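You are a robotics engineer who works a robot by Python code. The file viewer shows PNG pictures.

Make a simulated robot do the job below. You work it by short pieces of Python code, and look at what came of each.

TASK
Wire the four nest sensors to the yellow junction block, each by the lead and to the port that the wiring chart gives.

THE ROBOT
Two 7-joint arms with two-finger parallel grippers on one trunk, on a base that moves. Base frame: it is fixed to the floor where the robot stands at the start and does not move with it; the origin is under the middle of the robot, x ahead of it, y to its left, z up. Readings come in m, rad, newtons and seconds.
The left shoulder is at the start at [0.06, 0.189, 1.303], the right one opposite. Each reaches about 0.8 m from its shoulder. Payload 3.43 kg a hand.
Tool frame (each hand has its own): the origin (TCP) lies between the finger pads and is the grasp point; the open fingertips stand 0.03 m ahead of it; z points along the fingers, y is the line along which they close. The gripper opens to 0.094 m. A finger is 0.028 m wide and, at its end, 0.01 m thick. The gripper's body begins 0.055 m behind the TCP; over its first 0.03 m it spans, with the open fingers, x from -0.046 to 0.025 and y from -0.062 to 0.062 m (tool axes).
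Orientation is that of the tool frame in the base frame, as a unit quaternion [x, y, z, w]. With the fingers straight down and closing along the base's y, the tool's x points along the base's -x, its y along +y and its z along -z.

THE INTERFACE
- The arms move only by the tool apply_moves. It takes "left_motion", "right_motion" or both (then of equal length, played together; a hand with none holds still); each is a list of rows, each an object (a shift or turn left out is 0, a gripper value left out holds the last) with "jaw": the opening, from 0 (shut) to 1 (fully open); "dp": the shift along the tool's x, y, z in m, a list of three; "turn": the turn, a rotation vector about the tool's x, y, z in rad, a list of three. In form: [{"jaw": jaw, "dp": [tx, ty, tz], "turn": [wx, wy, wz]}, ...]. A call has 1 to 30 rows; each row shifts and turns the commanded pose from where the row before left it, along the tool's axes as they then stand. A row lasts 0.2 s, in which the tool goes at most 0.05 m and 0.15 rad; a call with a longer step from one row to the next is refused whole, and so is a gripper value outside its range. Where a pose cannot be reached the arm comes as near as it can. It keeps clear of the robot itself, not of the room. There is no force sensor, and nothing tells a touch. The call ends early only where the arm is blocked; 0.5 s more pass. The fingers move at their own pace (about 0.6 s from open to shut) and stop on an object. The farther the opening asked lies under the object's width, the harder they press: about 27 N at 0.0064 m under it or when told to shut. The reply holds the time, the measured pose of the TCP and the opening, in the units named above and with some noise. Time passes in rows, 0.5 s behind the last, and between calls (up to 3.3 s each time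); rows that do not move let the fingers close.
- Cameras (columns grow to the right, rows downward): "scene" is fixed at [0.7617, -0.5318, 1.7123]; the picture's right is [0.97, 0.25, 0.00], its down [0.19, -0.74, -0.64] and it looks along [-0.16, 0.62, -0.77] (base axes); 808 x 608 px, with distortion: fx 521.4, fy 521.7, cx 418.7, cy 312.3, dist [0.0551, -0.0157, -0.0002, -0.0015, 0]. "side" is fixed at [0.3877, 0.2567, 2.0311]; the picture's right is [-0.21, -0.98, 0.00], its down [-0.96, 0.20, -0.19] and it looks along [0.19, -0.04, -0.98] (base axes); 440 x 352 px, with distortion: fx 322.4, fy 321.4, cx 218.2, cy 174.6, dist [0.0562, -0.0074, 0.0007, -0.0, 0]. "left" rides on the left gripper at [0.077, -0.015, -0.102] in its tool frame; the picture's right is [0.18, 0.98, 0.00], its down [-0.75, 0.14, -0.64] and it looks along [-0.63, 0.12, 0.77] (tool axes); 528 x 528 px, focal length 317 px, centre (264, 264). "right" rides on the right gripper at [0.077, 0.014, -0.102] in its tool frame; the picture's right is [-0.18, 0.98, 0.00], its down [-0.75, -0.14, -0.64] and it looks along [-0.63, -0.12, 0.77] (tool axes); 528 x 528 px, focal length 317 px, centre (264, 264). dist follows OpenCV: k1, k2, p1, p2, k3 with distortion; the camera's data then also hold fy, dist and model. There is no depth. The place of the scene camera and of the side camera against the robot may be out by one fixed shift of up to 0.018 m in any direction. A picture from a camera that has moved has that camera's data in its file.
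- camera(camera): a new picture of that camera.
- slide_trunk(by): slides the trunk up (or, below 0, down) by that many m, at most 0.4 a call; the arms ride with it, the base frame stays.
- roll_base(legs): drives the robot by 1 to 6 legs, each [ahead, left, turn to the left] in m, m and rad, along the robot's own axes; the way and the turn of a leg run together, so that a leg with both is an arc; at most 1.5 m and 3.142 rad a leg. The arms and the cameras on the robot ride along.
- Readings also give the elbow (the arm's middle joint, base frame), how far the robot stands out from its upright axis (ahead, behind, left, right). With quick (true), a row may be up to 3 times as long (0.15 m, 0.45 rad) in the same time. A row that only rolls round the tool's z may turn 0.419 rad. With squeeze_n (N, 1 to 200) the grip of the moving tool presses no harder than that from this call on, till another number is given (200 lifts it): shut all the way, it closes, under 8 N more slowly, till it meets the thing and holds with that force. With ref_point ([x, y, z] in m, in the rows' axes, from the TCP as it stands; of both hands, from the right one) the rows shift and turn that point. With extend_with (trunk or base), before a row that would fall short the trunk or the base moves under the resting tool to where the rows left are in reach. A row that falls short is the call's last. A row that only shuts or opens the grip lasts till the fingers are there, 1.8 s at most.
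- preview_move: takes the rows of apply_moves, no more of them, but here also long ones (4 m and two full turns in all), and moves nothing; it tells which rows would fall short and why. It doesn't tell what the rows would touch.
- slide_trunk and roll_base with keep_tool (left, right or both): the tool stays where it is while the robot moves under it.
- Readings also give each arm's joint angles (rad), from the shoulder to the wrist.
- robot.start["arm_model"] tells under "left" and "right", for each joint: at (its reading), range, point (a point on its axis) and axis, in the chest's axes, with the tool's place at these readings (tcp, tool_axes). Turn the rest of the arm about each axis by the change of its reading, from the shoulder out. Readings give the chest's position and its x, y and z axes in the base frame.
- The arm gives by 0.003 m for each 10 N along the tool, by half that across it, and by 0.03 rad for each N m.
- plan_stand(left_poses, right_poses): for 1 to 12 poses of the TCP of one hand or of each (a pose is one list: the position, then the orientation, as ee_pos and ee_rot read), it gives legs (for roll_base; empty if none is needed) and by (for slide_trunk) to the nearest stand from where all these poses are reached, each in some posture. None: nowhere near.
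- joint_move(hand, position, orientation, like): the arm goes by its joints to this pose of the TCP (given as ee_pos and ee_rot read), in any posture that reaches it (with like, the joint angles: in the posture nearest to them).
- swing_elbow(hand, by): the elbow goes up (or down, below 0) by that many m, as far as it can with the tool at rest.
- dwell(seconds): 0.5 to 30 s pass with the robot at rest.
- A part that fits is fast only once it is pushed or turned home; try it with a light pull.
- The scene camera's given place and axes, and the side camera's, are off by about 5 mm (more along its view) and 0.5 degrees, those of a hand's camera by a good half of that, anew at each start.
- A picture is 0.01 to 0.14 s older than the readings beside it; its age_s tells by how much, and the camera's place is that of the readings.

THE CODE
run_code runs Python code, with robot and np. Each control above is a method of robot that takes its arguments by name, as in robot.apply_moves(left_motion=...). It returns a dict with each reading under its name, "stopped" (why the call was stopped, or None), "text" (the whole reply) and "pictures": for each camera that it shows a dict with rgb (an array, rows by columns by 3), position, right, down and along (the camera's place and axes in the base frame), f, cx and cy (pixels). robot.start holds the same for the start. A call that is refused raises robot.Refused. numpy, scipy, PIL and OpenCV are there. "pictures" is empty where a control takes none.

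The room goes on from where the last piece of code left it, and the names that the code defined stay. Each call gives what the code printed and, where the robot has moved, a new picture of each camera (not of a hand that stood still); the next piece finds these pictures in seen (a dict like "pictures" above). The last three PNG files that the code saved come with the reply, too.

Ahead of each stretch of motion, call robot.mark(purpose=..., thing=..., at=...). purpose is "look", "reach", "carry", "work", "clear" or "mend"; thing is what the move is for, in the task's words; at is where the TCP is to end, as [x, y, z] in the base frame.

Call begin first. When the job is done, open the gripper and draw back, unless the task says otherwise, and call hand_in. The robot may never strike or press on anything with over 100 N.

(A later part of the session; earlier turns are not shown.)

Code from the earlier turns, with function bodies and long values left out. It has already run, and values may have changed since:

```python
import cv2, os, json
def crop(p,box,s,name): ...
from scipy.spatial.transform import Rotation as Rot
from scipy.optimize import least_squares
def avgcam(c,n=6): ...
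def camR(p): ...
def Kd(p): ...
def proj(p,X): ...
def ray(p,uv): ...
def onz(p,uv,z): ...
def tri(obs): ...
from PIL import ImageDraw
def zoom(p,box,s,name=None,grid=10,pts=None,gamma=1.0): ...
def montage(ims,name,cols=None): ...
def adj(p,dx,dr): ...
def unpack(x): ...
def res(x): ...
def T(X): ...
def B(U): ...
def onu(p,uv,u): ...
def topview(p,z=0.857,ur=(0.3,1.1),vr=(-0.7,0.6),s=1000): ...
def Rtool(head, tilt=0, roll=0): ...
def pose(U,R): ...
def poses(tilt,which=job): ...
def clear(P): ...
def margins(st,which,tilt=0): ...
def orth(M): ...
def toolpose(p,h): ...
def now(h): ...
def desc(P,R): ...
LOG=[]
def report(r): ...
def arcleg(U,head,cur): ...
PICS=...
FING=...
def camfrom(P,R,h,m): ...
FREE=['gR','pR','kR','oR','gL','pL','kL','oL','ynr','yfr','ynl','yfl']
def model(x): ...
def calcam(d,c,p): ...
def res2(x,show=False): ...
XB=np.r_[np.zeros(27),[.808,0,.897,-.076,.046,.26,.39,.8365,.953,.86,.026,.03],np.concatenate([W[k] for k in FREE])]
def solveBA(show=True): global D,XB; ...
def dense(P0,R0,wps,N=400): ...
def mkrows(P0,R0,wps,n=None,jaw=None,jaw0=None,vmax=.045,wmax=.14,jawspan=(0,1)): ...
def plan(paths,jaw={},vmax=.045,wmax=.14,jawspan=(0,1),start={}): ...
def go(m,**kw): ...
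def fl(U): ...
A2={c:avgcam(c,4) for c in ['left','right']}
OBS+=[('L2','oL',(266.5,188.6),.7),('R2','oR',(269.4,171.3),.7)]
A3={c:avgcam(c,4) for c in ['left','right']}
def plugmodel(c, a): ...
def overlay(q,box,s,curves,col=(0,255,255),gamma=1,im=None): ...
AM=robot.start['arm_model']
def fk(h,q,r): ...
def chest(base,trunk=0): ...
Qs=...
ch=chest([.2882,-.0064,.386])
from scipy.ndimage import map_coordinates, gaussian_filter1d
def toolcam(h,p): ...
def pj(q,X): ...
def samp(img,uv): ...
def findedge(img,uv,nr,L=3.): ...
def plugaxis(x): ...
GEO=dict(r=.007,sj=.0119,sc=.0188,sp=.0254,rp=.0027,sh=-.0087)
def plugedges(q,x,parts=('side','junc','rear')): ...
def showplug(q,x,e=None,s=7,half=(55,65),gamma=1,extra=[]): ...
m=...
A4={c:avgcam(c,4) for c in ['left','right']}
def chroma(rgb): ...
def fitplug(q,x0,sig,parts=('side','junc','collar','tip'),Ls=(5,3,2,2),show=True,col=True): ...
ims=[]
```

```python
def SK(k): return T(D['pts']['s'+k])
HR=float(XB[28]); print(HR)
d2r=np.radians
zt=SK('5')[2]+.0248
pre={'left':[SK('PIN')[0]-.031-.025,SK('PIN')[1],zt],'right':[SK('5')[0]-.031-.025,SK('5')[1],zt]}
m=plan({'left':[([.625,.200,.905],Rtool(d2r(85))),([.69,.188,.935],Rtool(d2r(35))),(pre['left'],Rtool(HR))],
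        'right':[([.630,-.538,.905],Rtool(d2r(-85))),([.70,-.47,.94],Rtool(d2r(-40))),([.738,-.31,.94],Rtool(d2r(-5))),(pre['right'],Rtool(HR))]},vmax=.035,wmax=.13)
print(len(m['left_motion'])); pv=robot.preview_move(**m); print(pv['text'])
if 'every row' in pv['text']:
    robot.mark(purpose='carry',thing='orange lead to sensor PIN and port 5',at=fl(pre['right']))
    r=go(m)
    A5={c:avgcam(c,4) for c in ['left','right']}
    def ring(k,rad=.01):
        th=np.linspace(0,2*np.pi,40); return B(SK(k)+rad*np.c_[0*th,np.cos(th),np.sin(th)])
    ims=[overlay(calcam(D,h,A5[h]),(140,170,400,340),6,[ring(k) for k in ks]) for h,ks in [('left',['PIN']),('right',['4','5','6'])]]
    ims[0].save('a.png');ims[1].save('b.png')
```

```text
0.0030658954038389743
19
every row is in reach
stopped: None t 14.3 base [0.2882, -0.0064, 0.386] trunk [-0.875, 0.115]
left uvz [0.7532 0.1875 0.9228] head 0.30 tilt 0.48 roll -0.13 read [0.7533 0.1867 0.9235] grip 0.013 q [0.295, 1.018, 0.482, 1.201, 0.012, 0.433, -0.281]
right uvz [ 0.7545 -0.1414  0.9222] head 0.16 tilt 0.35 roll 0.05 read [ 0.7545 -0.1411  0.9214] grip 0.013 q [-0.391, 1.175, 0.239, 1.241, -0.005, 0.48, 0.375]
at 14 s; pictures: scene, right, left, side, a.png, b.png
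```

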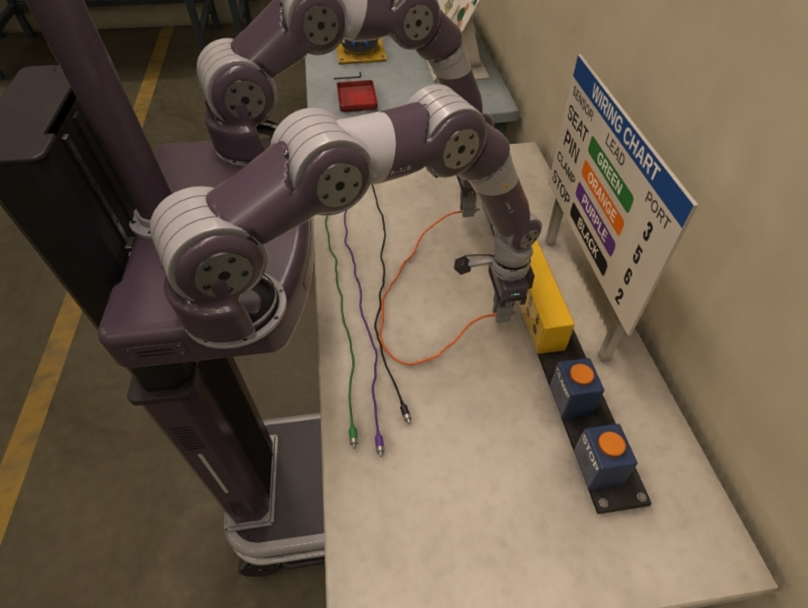

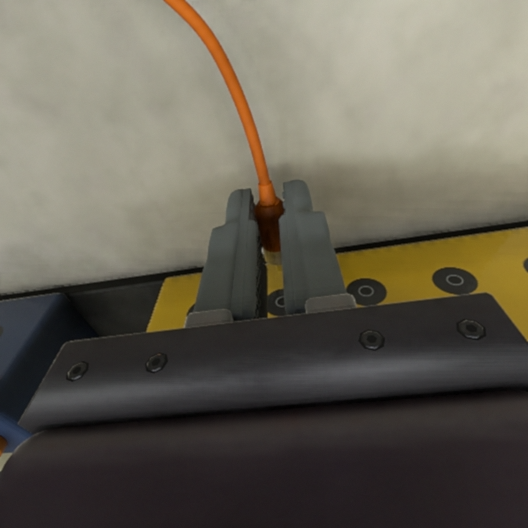

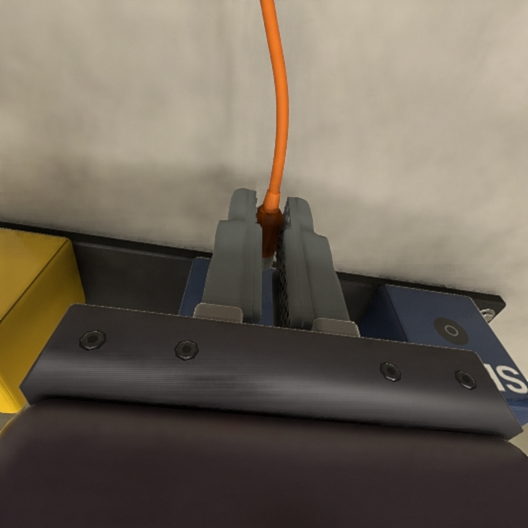

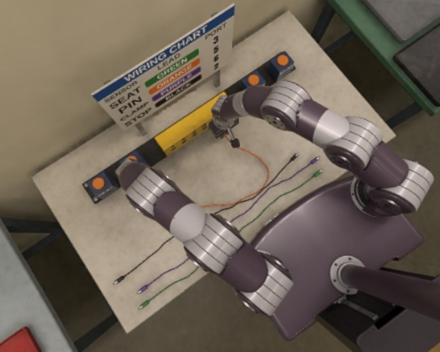

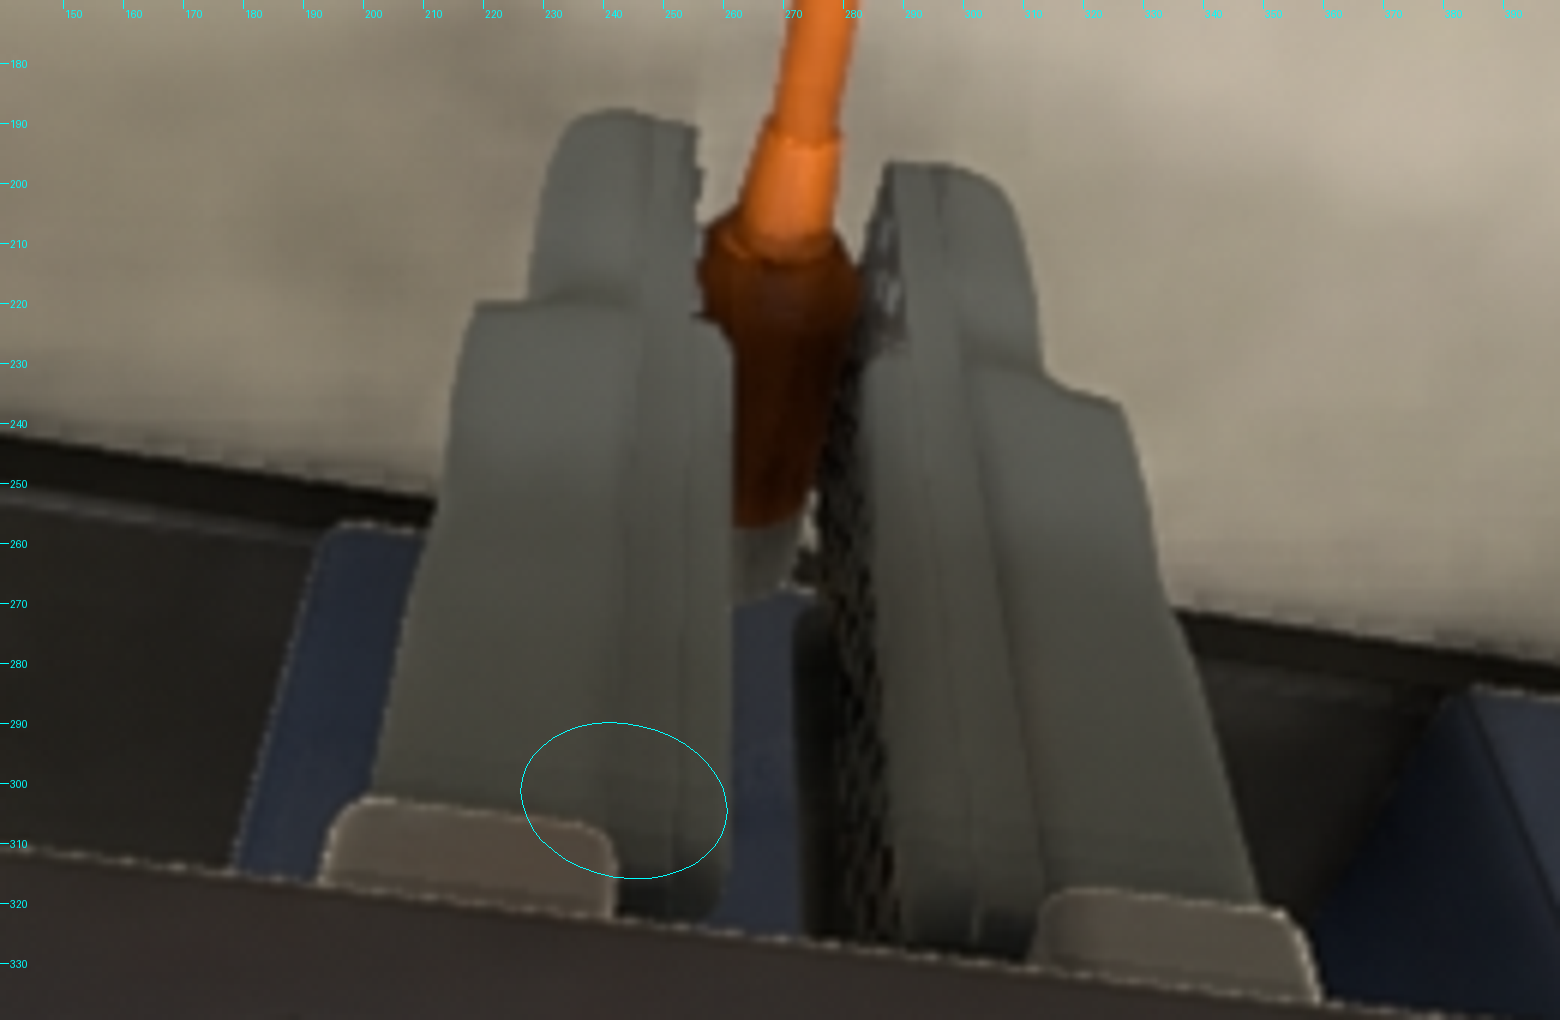

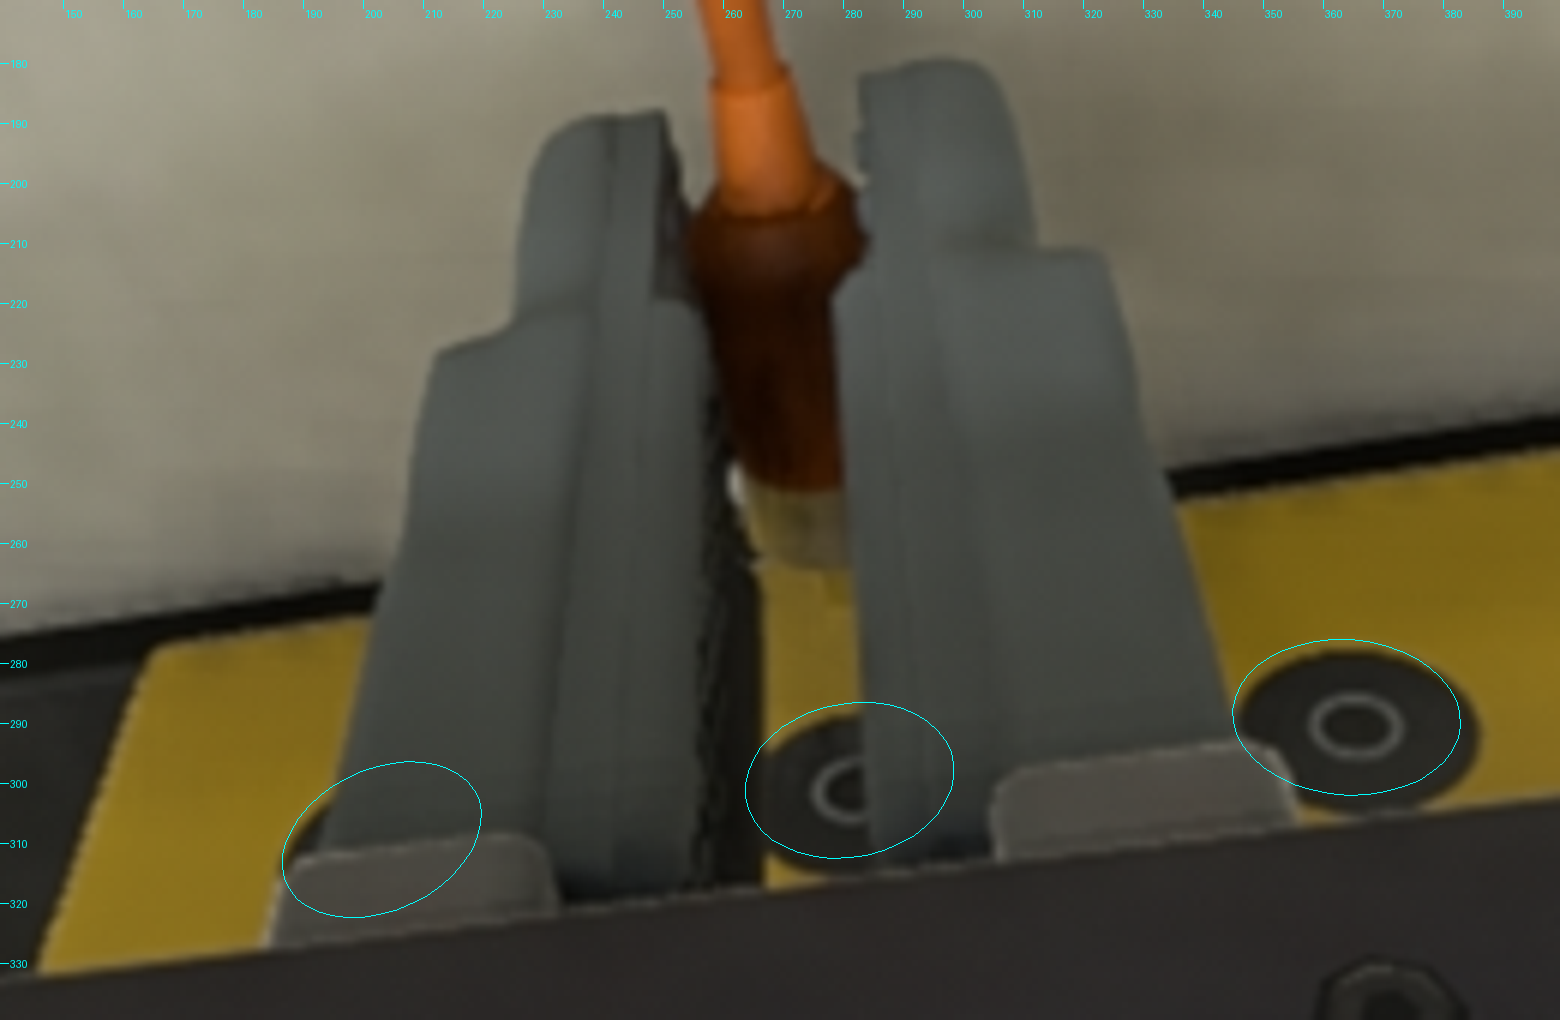

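```python
MASK={}
for h,polys in {'right':[[(0,0),(528,0),(528,328),(490,291),(356,305),(354,294),(346,291),(337,252),(328,209),(313,208),(308,178),(282,177),(282,170),(250,170),(250,186),(226,188),(222,222),(209,226),(201,265),(192,309),(185,311),(182,326),(62,340),(0,365)],[(268,266),(276,268),(280,273),(282,314),(268,316)]],
                'left':[[(0,0),(528,0),(528,428),(479,348),(361,333),(358,321),(351,318),(336,268),(329,234),(315,229),(310,197),(288,193),(288,180),(256,180),(256,187),(230,186),(225,218),(216,218),(210,252),(199,300),(193,302),(191,315),(74,302),(20,380),(0,380)],[(263,272),(270,271),(271,323),(263,322)]]}.items():
    M=np.zeros((528,528),np.uint8)
    for p in polys: cv2.fillPoly(M,[np.array(p,np.int32)],1)
    MASK[h]=M
def fitring(q,k,mask=None,Rd=None,Ri=None,show=True,init=(0,0)):
    img=q['rgb'].astype(float); gray=img.mean(2,keepdims=True); c0=SK(k)
    x=np.array([init[0],init[1],Rd or .0105,Ri or .0037]); th=np.linspace(0,2*np.pi,72,endpoint=False); dirs=np.c_[0*th,np.cos(th),np.sin(th)]
    def circ(x,rad): return pj(q,B(c0+[0,x[0],x[1]]+rad*dirs))
    def normal(uv):
        t_=np.roll(uv,-1,0)-np.roll(uv,1,0); t_/=np.linalg.norm(t_,axis=1)[:,None]; return np.c_[t_[:,1],-t_[:,0]]
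    def vis(uv):
        ok=(uv>2).all(1)&(uv<525).all(1)
        if mask is not None: ok&=map_coordinates(mask.astype(float),[uv[:,1],uv[:,0]],order=1)>.99
        return ok
    for L in (6,4,2.5,2):
        uo=circ(x,x[2]); no=normal(uo); eo,g,ok=findedge(img,uo,no,L); wo=ok*vis(eo+1.5*no)*vis(eo-1.5*no)*np.minimum(g/6,1)
        ui=circ(x,x[3]); ni=normal(ui); s=np.arange(-2.5,2.51,.1)
        pr=gaussian_filter1d(samp(gray,ui[:,None]+s[None,:,None]*ni[:,None])[...,0],4,axis=1,mode='nearest'); i=pr.argmax(1); ei=ui+s[i][:,None]*ni
        wi=(L<3)*vis(ei+ni)*vis(ei-ni)*(np.abs(s[i])<2.3)*np.minimum((pr.max(1)-np.maximum(pr[:,0],pr[:,-1]))/8,1)
        f=lambda y:np.r_[((circ(y,y[2])-eo)*no).sum(1)*wo/.3,((circ(y,y[3])-ei)*ni).sum(1)*wi/.3,(y[2]-(Rd or .0105))/(.00003 if Rd else .0003),(y[3]-(Ri or .0037))/(.00003 if Ri else .0002),y[:2]/.01]
        s_=least_squares(f,x,x_scale=.001,loss='cauchy'); x=s_.x
    uv=pj(q,B(c0+[0,x[0],x[1]]))[0]
    if show: print(k,'dv,dz,Rd,Ri mm',x*1000,'uv',uv,'n',int((wo>0).sum()),int((wi>0).sum()),'rms %.2f'%(np.sqrt(np.sum(s_.fun**2)/max(1,(wo>0).sum()+(wi>0).sum()))*.3))
    return uv,x,[B(c0+[0,x[0],x[1]]+x[j]*np.r_[dirs,dirs[:1]]) for j in (2,3)]
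ims=[];RG={}
for h,ks in [('right',['5','4','3']),('left',['SEAT'])]:
    q=calcam(D,h,A5[h])
    for k in ks:
        uv,x,cs=fitring(q,k,MASK[h]); RG[k]=uv; u,v=np.round(uv).astype(int)
        ims.append(overlay(q,(u-35,v-25,u+35,v+25),10,cs,gamma=.6))
montage(ims,'a.png',2)
zoom(A5['left'],(350,250,528,420),8,'b.png',gamma=.6)
zoom(A5['left'],(0,210,220,340),7,'c.png',gamma=.6)
```

```text
5 dv,dz,Rd,Ri mm [ 0.6319  1.6867 10.229   3.6056] uv [282.2012 301.0706] n 11 32 rms 0.17
4 dv,dz,Rd,Ri mm [ 0.6228  1.7377 10.396   3.5764] uv [365.5523 290.6157] n 42 72 rms 0.18
3 dv,dz,Rd,Ri mm [ 0.5151  1.8896 10.4335  3.569 ] uv [454.2055 279.6361] n 62 72 rms 0.26
SEAT dv,dz,Rd,Ri mm [-0.5962  0.9619 10.5768  3.5004] uv [450.6911 330.1796] n 66 72 rms 0.25
at 14 s; pictures: a.png, b.png, c.png
```

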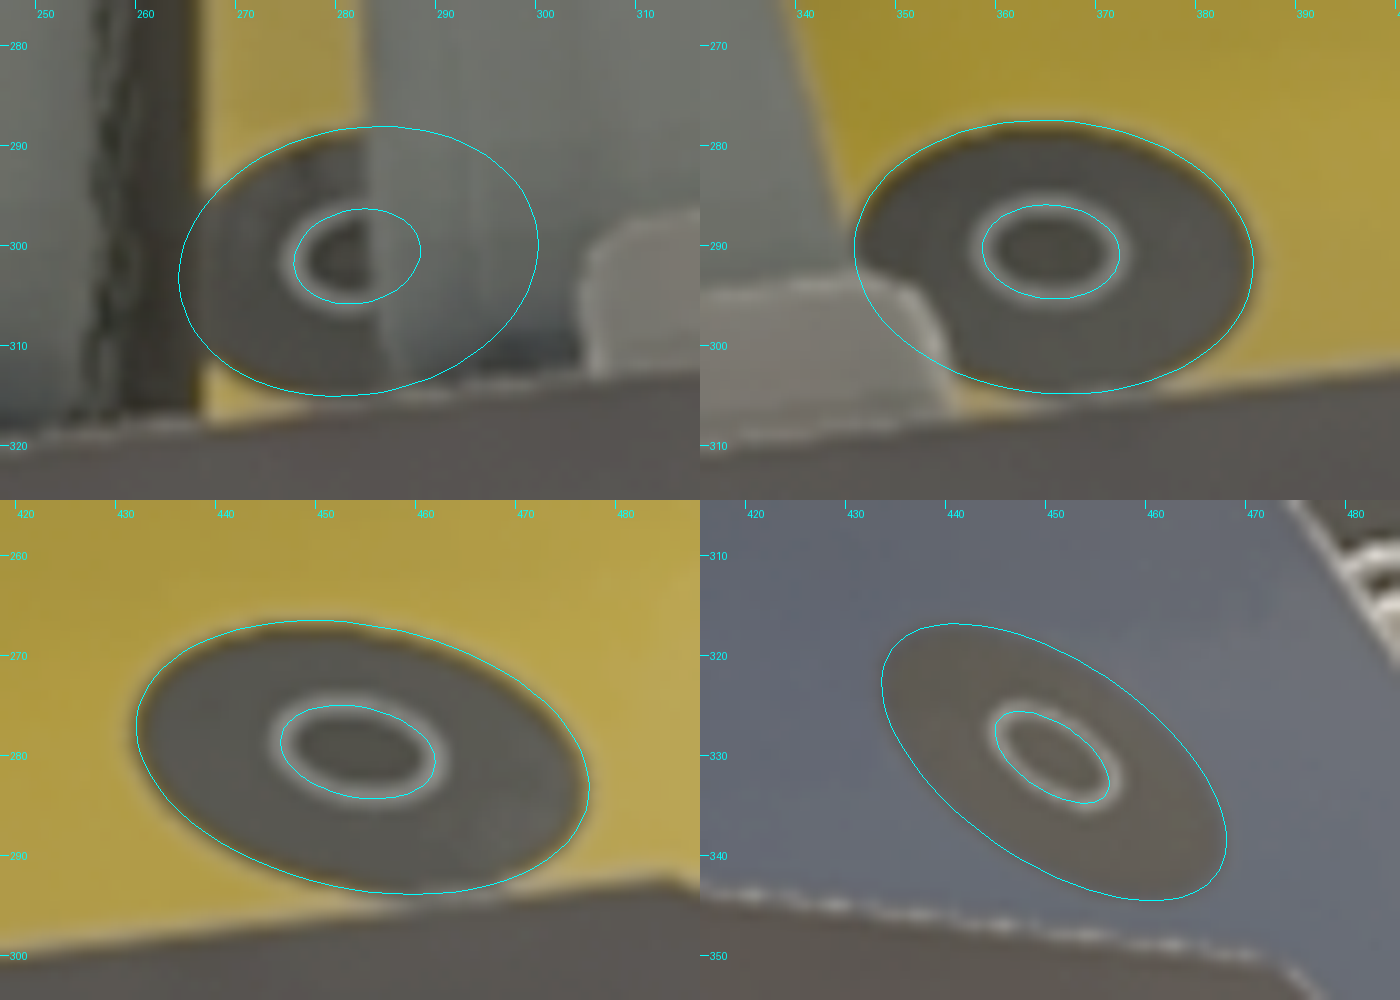

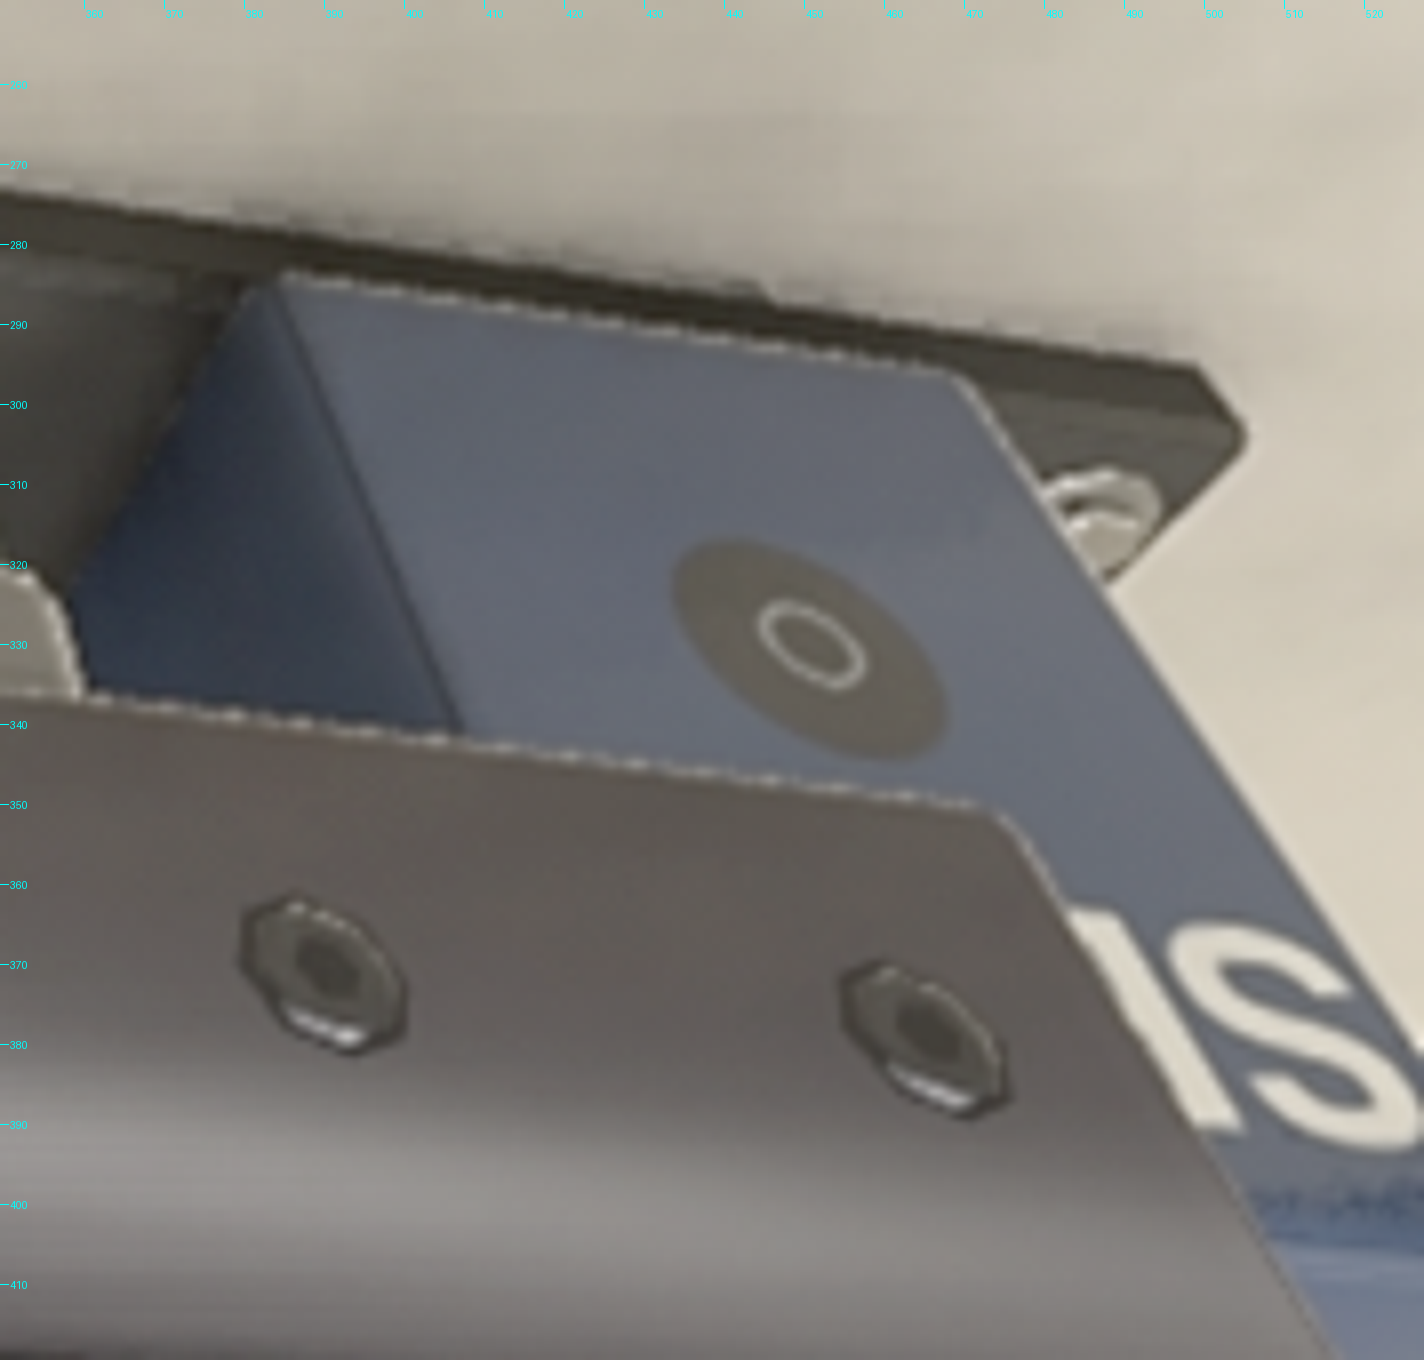

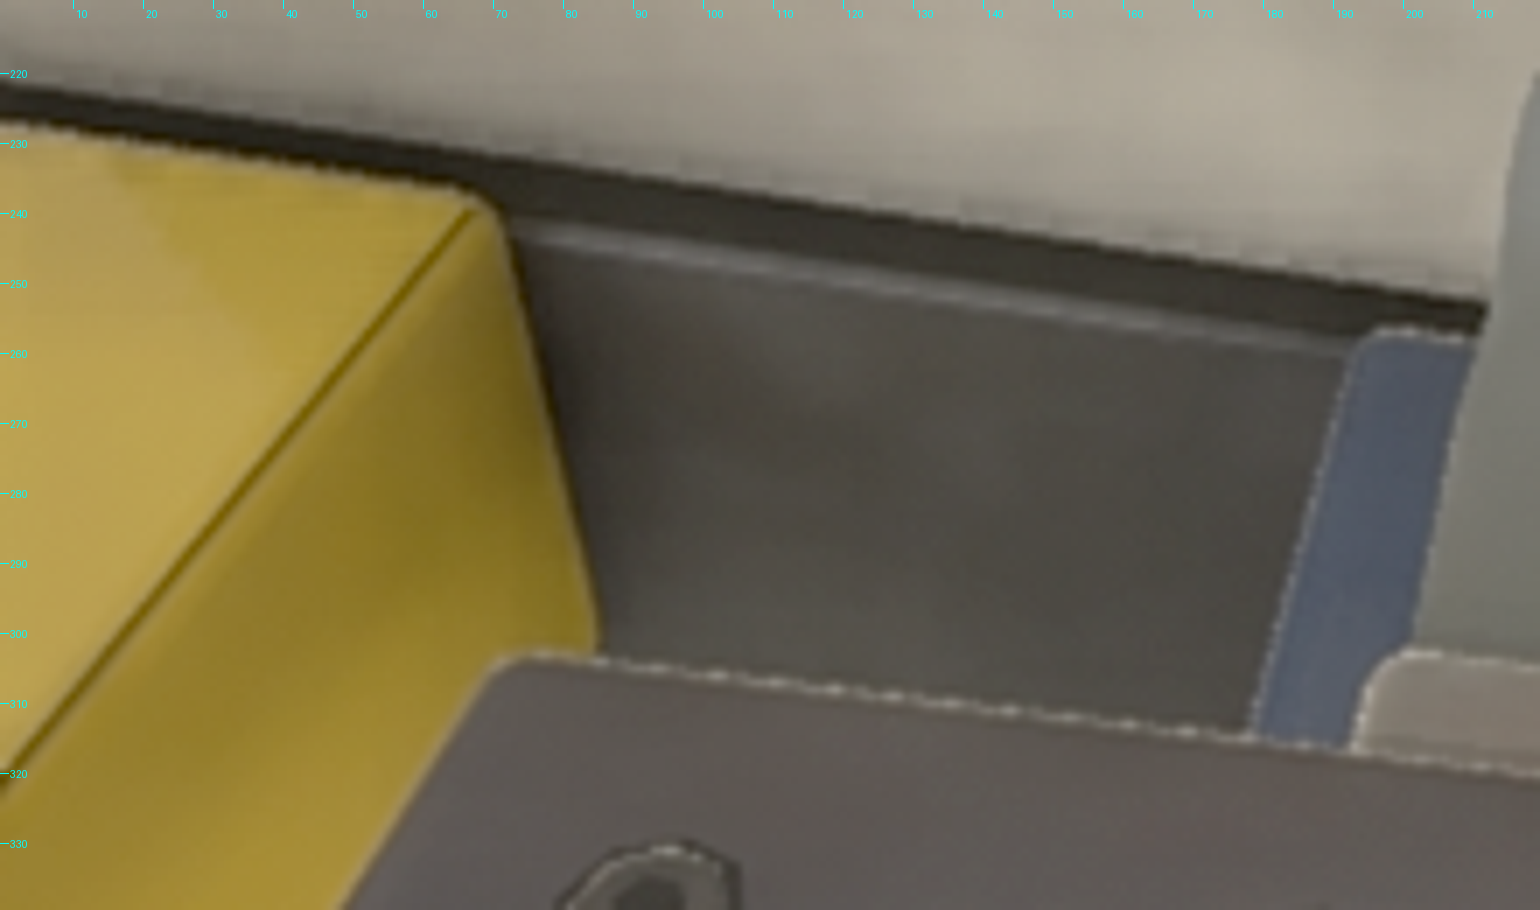

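```python
q=calcam(D,'left',A5['left']); uf=SK('SEAT')[0]
for nm,uv in dict(ring=RG['SEAT'],crease1=(350+279/8-.5,250+300/8-.5),crease2=(350+464/8-.5,250+730/8-.5),silR1=(350+980/8-.5,250+400/8-.5),silR2=(350+1410/8-.5,250+1025/8-.5),
   bot1=(350+300/8-.5,250+271/8-.5),bot2=(350+940/8-.5,250+368/8-.5),pinL1=(1347/7-.5,210+370/7-.5),pinL2=(1250/7-.5,210+725/7-.5),pinbot=(1400/7-.5,210+328/7-.5),
   blkbot1=(20/7-.5,210+123/7-.5),blkbot2=(440/7-.5,210+183/7-.5),blkcr1=(465/7-.5,210+218/7-.5),blkcr2=(15/7-.5,210+770/7-.5),plate1=(700/7-.5,210+187/7-.5),plate2=(350+1150/8-.5,250+357/8-.5)).items():
    print(nm,onu(q,uv,uf))
print({k:SK(k) for k in ['SEAT','PIN','1']})
q=calcam(D,'right',A5['right']); uf=SK('5')[0]
for nm,uv in dict(r5=RG['5'],r4=RG['4'],r3=RG['3'],bot1=(140+200/6-.5,170+639/6-.5),bot2=(140+1400/6-.5,170+470/6-.5),silL1=(140+143/6-.5,170+675/6-.5),silL2=(140+42/6-.5,170+955/6-.5),plate=(140+1400/6-.5,170+438/6-.5)).items(): print(nm,onu(q,uv,uf))
```

```text
ring [0.8093 0.3159 0.8976]
crease1 [0.8093 0.2815 0.8659]
crease2 [0.8093 0.2821 0.9102]
silR1 [0.8093 0.3483 0.8658]
silR2 [0.8093 0.3485 0.9262]
bot1 [0.8093 0.2848 0.8617]
bot2 [0.8093 0.3463 0.8622]
pinL1 [0.8093 0.151  0.8689]
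pinL2 [0.8093 0.1509 0.9107]
pinbot [0.8093 0.1547 0.862 ]
blkbot1 [0.8093 0.0362 0.8615]
blkbot2 [0.8093 0.0704 0.8613]
blkcr1 [0.8093 0.0743 0.8655]
blkcr2 [0.8093 0.0741 0.9271]
plate1 [0.8093 0.0905 0.8566]
plate2 [0.8093 0.3711 0.8562]
{'SEAT': array([0.8093, 0.3165, 0.8967]), 'PIN': array([0.8097, 0.1854, 0.8967]), '1': array([0.8101, 0.0396, 0.8967])}
r5 [ 0.8107 -0.1443  0.8984]
r4 [ 0.8107 -0.0982  0.8983]
r3 [ 0.8107 -0.052   0.8983]
bot1 [ 0.8107 -0.2175  0.863 ]
bot2 [ 0.8107 -0.0851  0.8626]
silL1 [ 0.8107 -0.2231  0.8678]
silL2 [ 0.8107 -0.2233  0.9067]
plate [ 0.8107 -0.0837  0.8573]
at 14 s; pictures: none, as the robot has not moved
```

```python
A5['scene']=avgcam('scene',10)
q=calcam(D,'scene',A5['scene'])
ims=[]
for h,box in [('right',(485,285,545,340)),('left',(450,180,510,235))]:
    P,R=toolpose(A5[h],h)
    pts=[P+R@np.array(v) for v in [(-.031,0,.025),(-.022,0,.025),(.013,-.0165,.0295),(-.013,-.0165,.0295),(.0175,0,.025)]]+[D['pts']['s5' if h=='right' else 'sPIN']]
    ims.append(zoom(q,box,14,pts=proj(q,pts),gamma=.7))
montage(ims,'a.png')
```

```text
at 14 s; pictures: a.png
```

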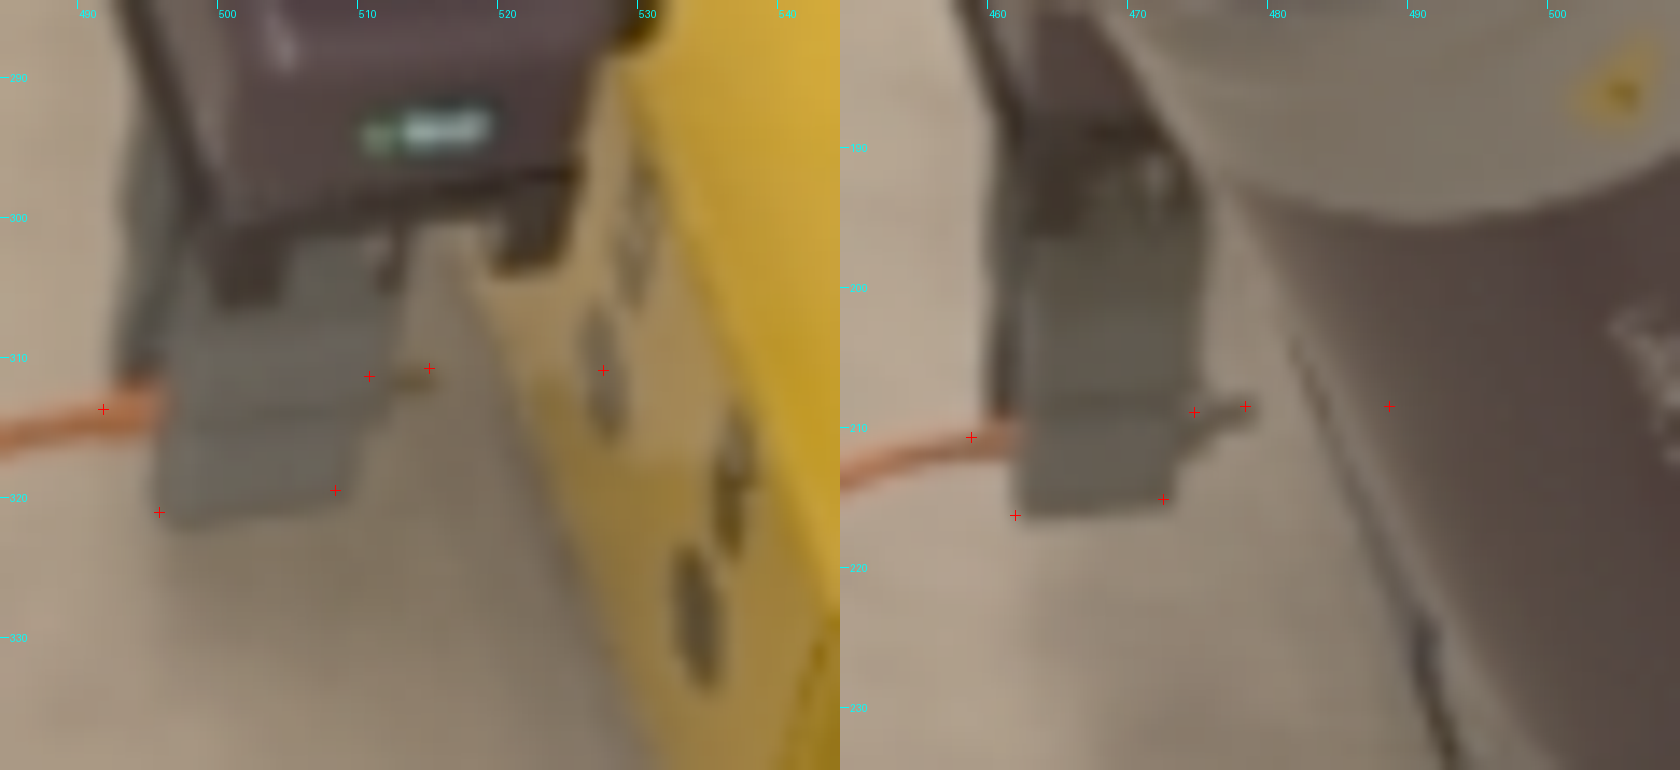

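```python
# BA with per-picture pose noise and line features
PICS.update({'L3':('left',A3['left']),'R3':('right',A3['right']),'L5':('left',A5['left']),'R5':('right',A5['right'])})
OBS=[o for o in OBS if o[0] not in('L2','R2')]
for pid,A,h,k,c in [('L2',A2,'left','oL',[-.0078,.0023,.0763]),('R2',A2,'right','oR',[-.0018,-.00064,.0777]),('L3',A3,'left','oL',[-.00128,.00105,.02652]),('R3',A3,'right','oR',[-.00085,.00238,.02464])]:
    OBS.append((pid,k,tuple(pj(toolcam(h,A[h]),np.array(c))[0]),.5))
OBS+=[('R5','s5',tuple(RG['5']),.3),('R5','s4',tuple(RG['4']),.15),('R5','s3',tuple(RG['3']),.15),('L5','sSEAT',tuple(RG['SEAT']),.15)]
# line obs on the face plane: (pic, uv, kind, sigma m)
LIN=[('L5',(350+300/8-.5,250+271/8-.5),('z',),.0003),('L5',(350+940/8-.5,250+368/8-.5),('z',),.0003),('L5',(1400/7-.5,210+328/7-.5),('z',),.0003),('L5',(20/7-.5,210+123/7-.5),('z',),.0003),
('R5',(140+200/6-.5,170+639/6-.5),('z',),.0003),('R5',(140+1400/6-.5,170+470/6-.5),('z',),.0003),
('L5',(1300/7-.5,210+547/7-.5),('v','PIN',-1,-.0002),.0003),('L5',(350+1195/8-.5,250+712.5/8-.5),('v','SEAT',1,-.0006),.0004),('L5',(350+371.5/8-.5,250+515/8-.5),('v','SEAT',-1,.0013),.0004),
('L5',(240/7-.5,210+494/7-.5),('v','B',1,.0013),.0004),('R5',(140+92.5/6-.5,170+815/6-.5),('v','B',-1,-.0006),.0004)]
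def railT(X,x):
    uf,yaw=x[27:29]; U=T(X); return np.array([U[0]+yaw*(U[1]+.076),U[1]-yaw*(U[0]-.808),U[2]])
TP={}
def hposes(pid):
    if pid not in TP: c,p=PICS[pid]; TP[pid]=toolpose(p,c)
    return TP[pid]
NB=39+3*len(FREE)
def full(x):
    d=model(x[:NB]); d['zr'],d['hw'],d['hb']=x[NB:NB+3]; hp=[k for k in PICS if PICS[k][0] in('left','right')]
    d['nz']={k:x[NB+3+6*i:NB+9+6*i] for i,k in enumerate(hp)}; d['tool']={};d['cam']={}
    for k,(c,p) in PICS.items():
        if k in d['nz']:
            P,R=hposes(k); P=P+d['nz'][k][:3]; R=Rot.from_rotvec(d['nz'][k][3:]).as_matrix()@R; d['tool'][k]=(P,R); d['cam'][k]=camfrom(P,R,c,d[c])
        else: d['cam'][k]=adj(p,d['shift']+d[c][:3],d[c][3:])
    return d
def hray(q,uv):
    v=q['along']+q['right']*(uv[0]-q['cx'])/q['f']+q['down']*(uv[1]-q['cy'])/q['f']; return q['position'],v
def res3(x,show=False):
    d=full(x); r=list(d['shift']/.009)
    for c,s in [('scene',1),('side',1),('left',.55),('right',.55)]: r+=list(d[c][:3]/(.004*s))+list(d[c][3:]/(.006*s))
    for k,z in d['nz'].items(): r+=list(z[:3]/.0009)+list(z[3:]/.0015)
    by={}
    for o in OBS: by.setdefault(o[0],[]).append(o)
    for k,os_ in by.items():
        X=np.array([d['pts'][o[1]] for o in os_]); q=d['cam'][k]
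        uv=pj(q,X) if k in d['nz'] else np.atleast_2d(proj(q,X))
        e=(uv-np.array([o[2] for o in os_]))/np.array([o[3] for o in os_])[:,None]; r+=list(e.ravel())
        if show:
            for o,ee in zip(os_,e):
                if np.abs(ee).max()>2: print(k,o[1],ee*o[3])
    uf,yaw,zs,vc,pit,sA,sB=x[27:34]; off={'SEAT':sB,'PIN':sA,'CLAMP':-sA,'STOP':-sB,'B':0}
    for k,uv,kind,sg in LIN:
        o,v=hray(d['cam'][k],uv); a=railT(o,x); b=railT(o+v,x)-a; Pq=a+b*(uf-a[0])/b[0]
        e=Pq[2]-d['zr'] if kind[0]=='z' else Pq[1]-(vc+off[kind[1]]+kind[2]*((d['hb'] if kind[1]=='B' else d['hw'])+kind[3]))
        r.append(e/sg)
        if show and abs(e)>2*sg: print(k,kind,e)
    for k in FREE[:8]: r.append((d['pts'][k][2]-d['zp'])/.0003)
    for h in FING:
        q=camfrom(np.zeros(3),np.eye(3),h,d[h])
        e=pj(q,np.array([[a*d['fw']/2,b*.047,d['fz']] for (a,b),uv in FING[h]]))-np.array([uv for _,uv in FING[h]]); r+=list(e.ravel()/.8)
    r.append((d['fz']-.03)/.001)
    return np.array(r)
XF=np.r_[XB,.862,.033,.149]
def solve3(show=True):
    global XF,D,COV
    nh=sum(c in('left','right') for c,p in PICS.values()); XF=np.r_[XF,np.zeros(NB+3+6*nh-len(XF))]
    s=least_squares(res3,XF,x_scale=.01,loss='soft_l1',f_scale=2,max_nfev=15); XF=s.x; D=full(XF); res3(XF,show)
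    COV=np.linalg.inv(s.jac.T@s.jac); sd=np.sqrt(np.diag(COV))
    print('cost %.1f'%s.cost,len(s.fun),len(XF))
    if show:
        for k in ['left','right']: print(k,D[k])
        print('uf,yaw,zs,vc,pit,sA,sB,ub,zb,zp,fw,fz\n',XF[27:39],'\n',sd[27:39],'zr,hw,hb',XF[NB:NB+3])
def rel(pid,k):
    def f(x):
        d=full(x); P,R=d['tool'][pid]; return R.T@(d['pts']['s'+k]-P)
    y=f(XF); J=np.array([(f(XF+1e-5*np.eye(len(XF))[i])-y)/1e-5 for i in range(len(XF))]).T
    print(pid,'socket',k,'in tool mm',y*1000,'sd',np.sqrt(np.diag(J@COV@J.T))*1000,'|',desc(*D['tool'][pid])); return y
import time; t0=time.time(); solve3(); print(time.time()-t0)
rel('L5','PIN'); rel('R5','5')
for pid,k in [('L3','oL'),('R3','oR')]:
    P,R=D['tool'][pid]; print(pid,R.T@(D['pts'][k]-P)*1000)
print({k:np.round(v[:3]*1000,1) for k,v in D['nz'].items()})
```

```text
cost 23.2 263 138
left [ 0.0009 -0.0008  0.0023 -0.001   0.002   0.0007]
right [-0.0027 -0.0037  0.0021  0.0019  0.003  -0.0033]
uf,yaw,zs,vc,pit,sA,sB,ub,zb,zp,fw,fz
 [ 0.8103  0.0027  0.8972 -0.076   0.0461  0.2606  0.3923  0.8401  0.9501  0.8564  0.0259  0.0294] 
 [0.0006 0.0015 0.0012 0.0005 0.0002 0.0005 0.0008 0.0009 0.0015 0.0014 0.0003 0.0009] zr,hw,hb [0.8615 0.0331 0.1491]
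6.078564882278442
L5 socket PIN in tool mm [-55.9827  -3.3998  26.1533] sd [0.5547 0.4537 1.1247] | uvz [0.7534 0.1878 0.9229] head 0.33 tilt 0.48 roll -0.16
R5 socket 5 in tool mm [-56.4532  -3.1733  24.7514] sd [0.5071 0.2352 1.0754] | uvz [ 0.7539 -0.1422  0.9216] head 0.17 tilt 0.34 roll 0.02
L3 [-0.8657  1.0446 26.0524]
R3 [-1.1881  2.2216 25.2855]
{'L0': array([ 0.3, -0.1,  0.1]), 'R0': array([0.2, 0.5, 0. ]), 'L1': array([-0.5,  0.3, -0.1]), 'R1': array([-0.3, -0.2,  0.2]), 'L2': array([ 1. ,  0.6, -0. ]), 'R2': array([ 0.5,  0.2, -0. ]), 'L3': array([-0.4, -0.5, -0.1]), 'R3': array([-1. , -0.5,  0.2]), 'L5': array([0. , 0.4, 0. ]), 'R5': array([-0.3, -1. , -0.6])}
at 14 s; pictures: none, as the robot has not moved
```

```python
def inhand(h,p,z=.0246,x0=-.003,show=True,dark=False):
    # junction arc + free side + collar front, y=0; pitch 0
    q=toolcam(h,p); img=np.log(q['rgb'].astype(float)+12)*60; x=np.array([x0,0,z,0,0.])
    lo,hi={'left':(262.5,272),'right':(266,278.5)}[h]
    for L in (5,3,2):
        uv,nr=plugedges(q,x,('junc',)); e,g,ok=findedge(img,uv,nr,L); ok&=(uv[:,0]>lo)&(uv[:,0]<hi)
        f=lambda y:((plugedges(q,np.r_[y,x[1:]],('junc',))[0]-e)*nr).sum(1)[ok]
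        s=least_squares(f,x[:1],x_scale=.001,loss='soft_l1',f_scale=.3); x[0]=s.x[0]
    if show: print(h,'body centre in tool',x[:3]*1000,'rms %.2f'%np.sqrt(np.mean(s.fun**2)),ok.sum())
    return x,e[ok]
ims=[];IH={}
for A in [A4,A5]:
    for h in ['left','right']:
        x,e=inhand(h,A[h]); IH[h]=x; ims.append(showplug(toolcam(h,A[h]),x,e,s=7,half=(32,55),gamma=.6,extra=plugmodel(x[:3],plugaxis(x))[:3]))
montage(ims,'a.png',4)
def tipoff(h,pid,k):
    P,R=D['tool'][pid]; x=IH[h]; tip=P+R@(x[:3]+plugaxis(x)*.0281)
    o=railT(D['pts']['s'+k],XF)-railT(tip,XF); print(h,'socket',k,'minus tip, mm (u,v,z):',o*1000); return o
oL=tipoff('left','L5','PIN'); oR=tipoff('right','R5','5')
```

```text
left body centre in tool [-2.4053  0.     24.6   ] rms 0.13 5
right body centre in tool [-3.3201  0.     24.6   ] rms 0.17 6
left body centre in tool [-2.3393  0.     24.6   ] rms 0.10 5
right body centre in tool [-3.2781  0.     24.6   ] rms 0.09 6
left socket PIN minus tip, mm (u,v,z): [25.5658 -3.3263 -1.329 ]
right socket 5 minus tip, mm (u,v,z): [25.0767 -3.1651 -0.0032]
at 14 s; pictures: a.png
```

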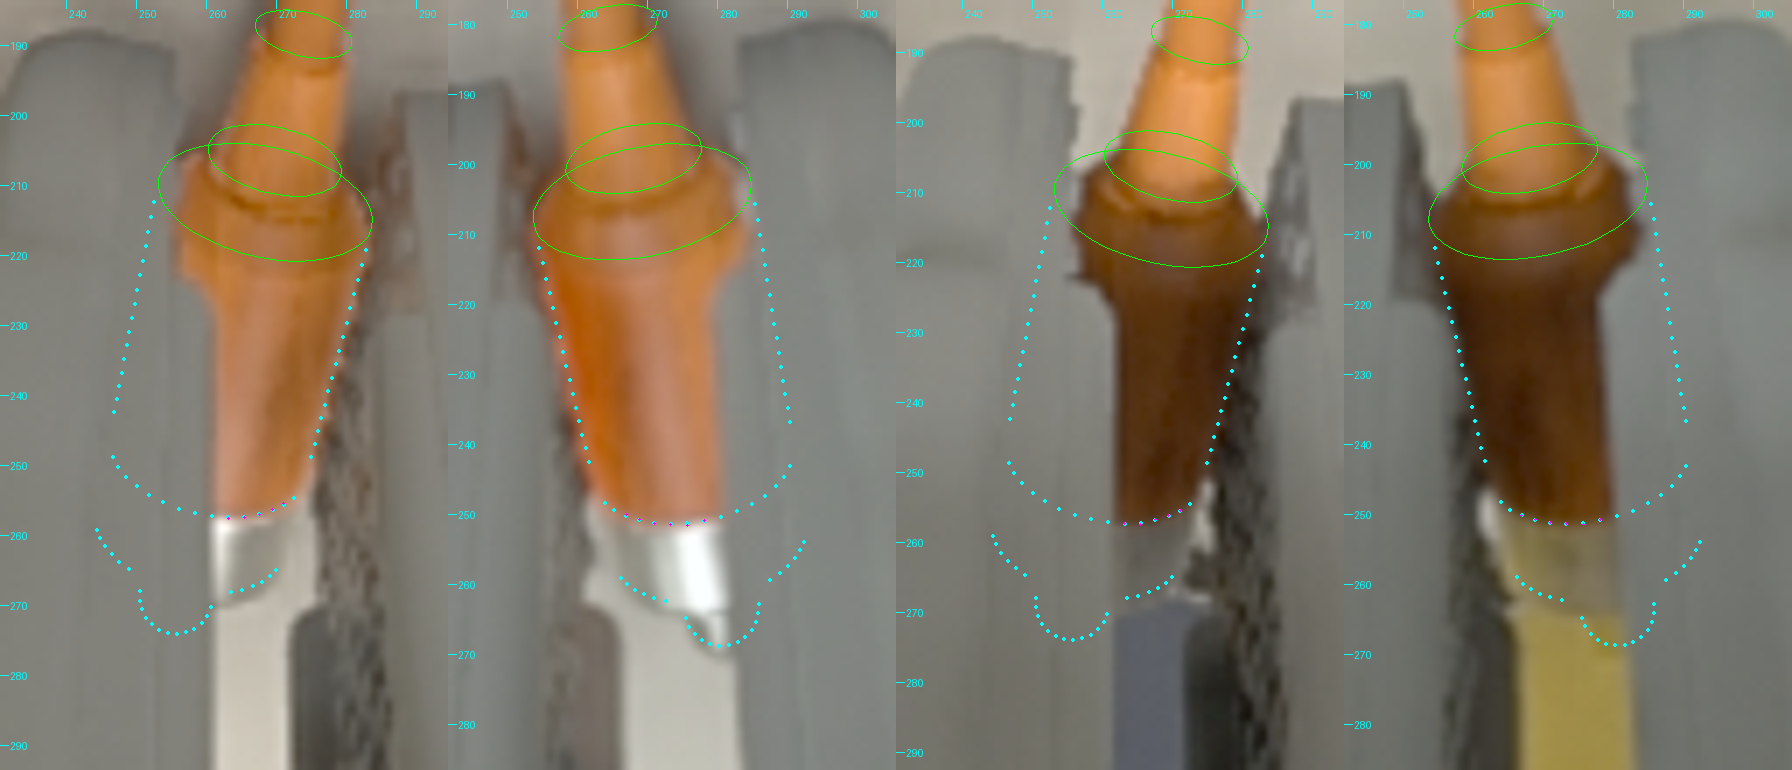

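```python
GEO.update(sc=.0197,sp=.0260); TIP=.0287
def target(h,k,gap,dv=0,dz=0):
    R=Rtool(XF[28]); x=IH[h]
    return T(D['pts']['s'+k]-R@(x[:3]+plugaxis(x)*TIP))+np.array([-gap,dv,dz]),R
m=plan({'left':[target('left','PIN',.003)],'right':[target('right','5',.003)]},vmax=.008,start={'left':D['tool']['L5'],'right':D['tool']['R5']})
print(len(m['left_motion']),target('left','PIN',.003)[0],target('right','5',.003)[0])
robot.mark(purpose='carry',thing='orange lead to sensor PIN and port 5',at=fl(target('right','5',.003)[0]))
r=go(m)
A6={c:avgcam(c,4) for c in ['left','right']}
def linefit(q,kind,rng,mask,chrom=True,show=True):
    # finds a housing edge near its predicted place; returns pixel observations
    uf,yaw,zs,vc,pit,sA,sB=XF[27:34]; off={'SEAT':sB,'PIN':sA,'CLAMP':-sA,'STOP':-sB,'B':0}
    s=np.linspace(rng[0],rng[1],25)
    if kind[0]=='z': v=s; z=np.full(25,D['zr'])
    else: z=s; v=np.full(25,vc+off[kind[1]]+kind[2]*((D['hb'] if kind[1]=='B' else D['hw'])+kind[3]))
    uv=pj(q,B(np.c_[uf-yaw*(v+.076),v,z])); t_=uv[-1]-uv[0]; t_/=np.linalg.norm(t_); nr=np.tile([t_[1],-t_[0]],(25,1))
    img=chroma(q['rgb']) if chrom else q['rgb'].astype(float)
    e,g,ok=findedge(img,uv,nr,5)
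    for sgn in (-2.5,2.5):
        w=e+sgn*nr; ok&=(w>1).all(1)&(w<526).all(1)&(map_coordinates(mask.astype(float),[w[:,1],w[:,0]],order=1)>.99)
    ok&=g>1.5
    if ok.sum()<4: return None
    dd=((e-uv)*nr).sum(1)[ok]; o=np.median(dd); p=uv[ok].mean(0)+o*nr[0]
    if show: print(kind,'n',ok.sum(),'off px %.2f mad %.2f'%(o,np.median(np.abs(dd-o))),p)
    return tuple(p)
def observe(pid,h,p,rings,lines=(),mask=None):
    global OBS,LIN
    mask=MASK[h] if mask is None else mask
    PICS[pid]=(h,p); OBS=[o for o in OBS if o[0]!=pid]; LIN=[l for l in LIN if l[0]!=pid]
    q=calcam(D,h,p); cs=[]; init=(0,0); marks=[]
    for k,sg in rings:
        uv,x,c=fitring(q,k,mask,init=init,Rd=.01045,Ri=.00356); init=x[:2]; cs+=c; OBS.append((pid,'s'+k,tuple(uv),sg))
    if rings: q=dict(q); q['position']=q['position']-B([0,init[0],init[1]])
    for kind,rng in lines:
        uv=linefit(q,kind,rng,mask)
        if uv: LIN.append((pid,uv,kind,.0004)); marks.append(uv)
    q=calcam(D,h,p)
    return overlay(q,(0,170,528,400),3.5,cs,im=zoom(q,(0,170,528,400),3.5,gamma=.65,grid=20,pts=marks if marks else None))
i1=observe('L6','left',A6['left'],[('SEAT',.15)],[(('v','PIN',-1,-.0002),(.868,.925)),(('v','SEAT',1,-.0006),(.868,.92)),(('z',),(.29,.34)),(('z',),(.04,.07))])
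i2=observe('R6','right',A6['right'],[('3',.15),('4',.15)],[(('v','B',-1,-.0006),(.868,.925)),(('z',),(-.11,-.03))])
montage([i1,i2],'a.png',1)
```

```text
5 [0.7756 0.1846 0.9218] [ 0.7755 -0.1453  0.9218]
stopped: None t 15.7 base [0.2882, -0.0064, 0.386] trunk [-0.875, 0.115]
left uvz [0.7752 0.183  0.9208] head -0.17 tilt -0.11 roll -0.19 read [0.7753 0.1835 0.9213] grip 0.013 q [0.274, 1.093, 0.424, 1.108, 0.005, 0.518, -0.262]
right uvz [ 0.7757 -0.1469  0.9225] head 0.10 tilt 0.24 roll -0.16 read [ 0.7771 -0.1453  0.9222] grip 0.013 q [-0.368, 1.236, 0.195, 1.152, -0.005, 0.555, 0.353]
SEAT dv,dz,Rd,Ri mm [-0.4156 -1.2902 10.6439  3.5462] uv [481.2229 308.6221] n 72 72 rms 0.33
('v', 'PIN', -1, -0.0002) n 25 off px -1.57 mad 0.23 [191.8156 270.2461]
('v', 'SEAT', 1, -0.0006) n 11 off px -1.48 mad 0.11 [511.5103 294.4102]
('z',) n 25 off px -1.76 mad 0.10 [450.6309 269.9095]
('z',) n 25 off px -1.11 mad 0.04 [ 33.0862 206.9525]
3 dv,dz,Rd,Ri mm [-1.2885  1.3915 10.4457  3.5461] uv [472.0156 247.2012] n 72 72 rms 0.29
4 dv,dz,Rd,Ri mm [-0.9382  1.3763 10.4996  3.5589] uv [375.0302 260.2567] n 72 72 rms 0.23
('v', 'B', -1, -0.0006) n 24 off px 1.36 mad 0.13 [142.5604 291.4651]
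('z',) n 25 off px -1.10 mad 0.05 [411.0957 215.0352]
at 16 s; pictures: scene, right, left, side, a.png
```

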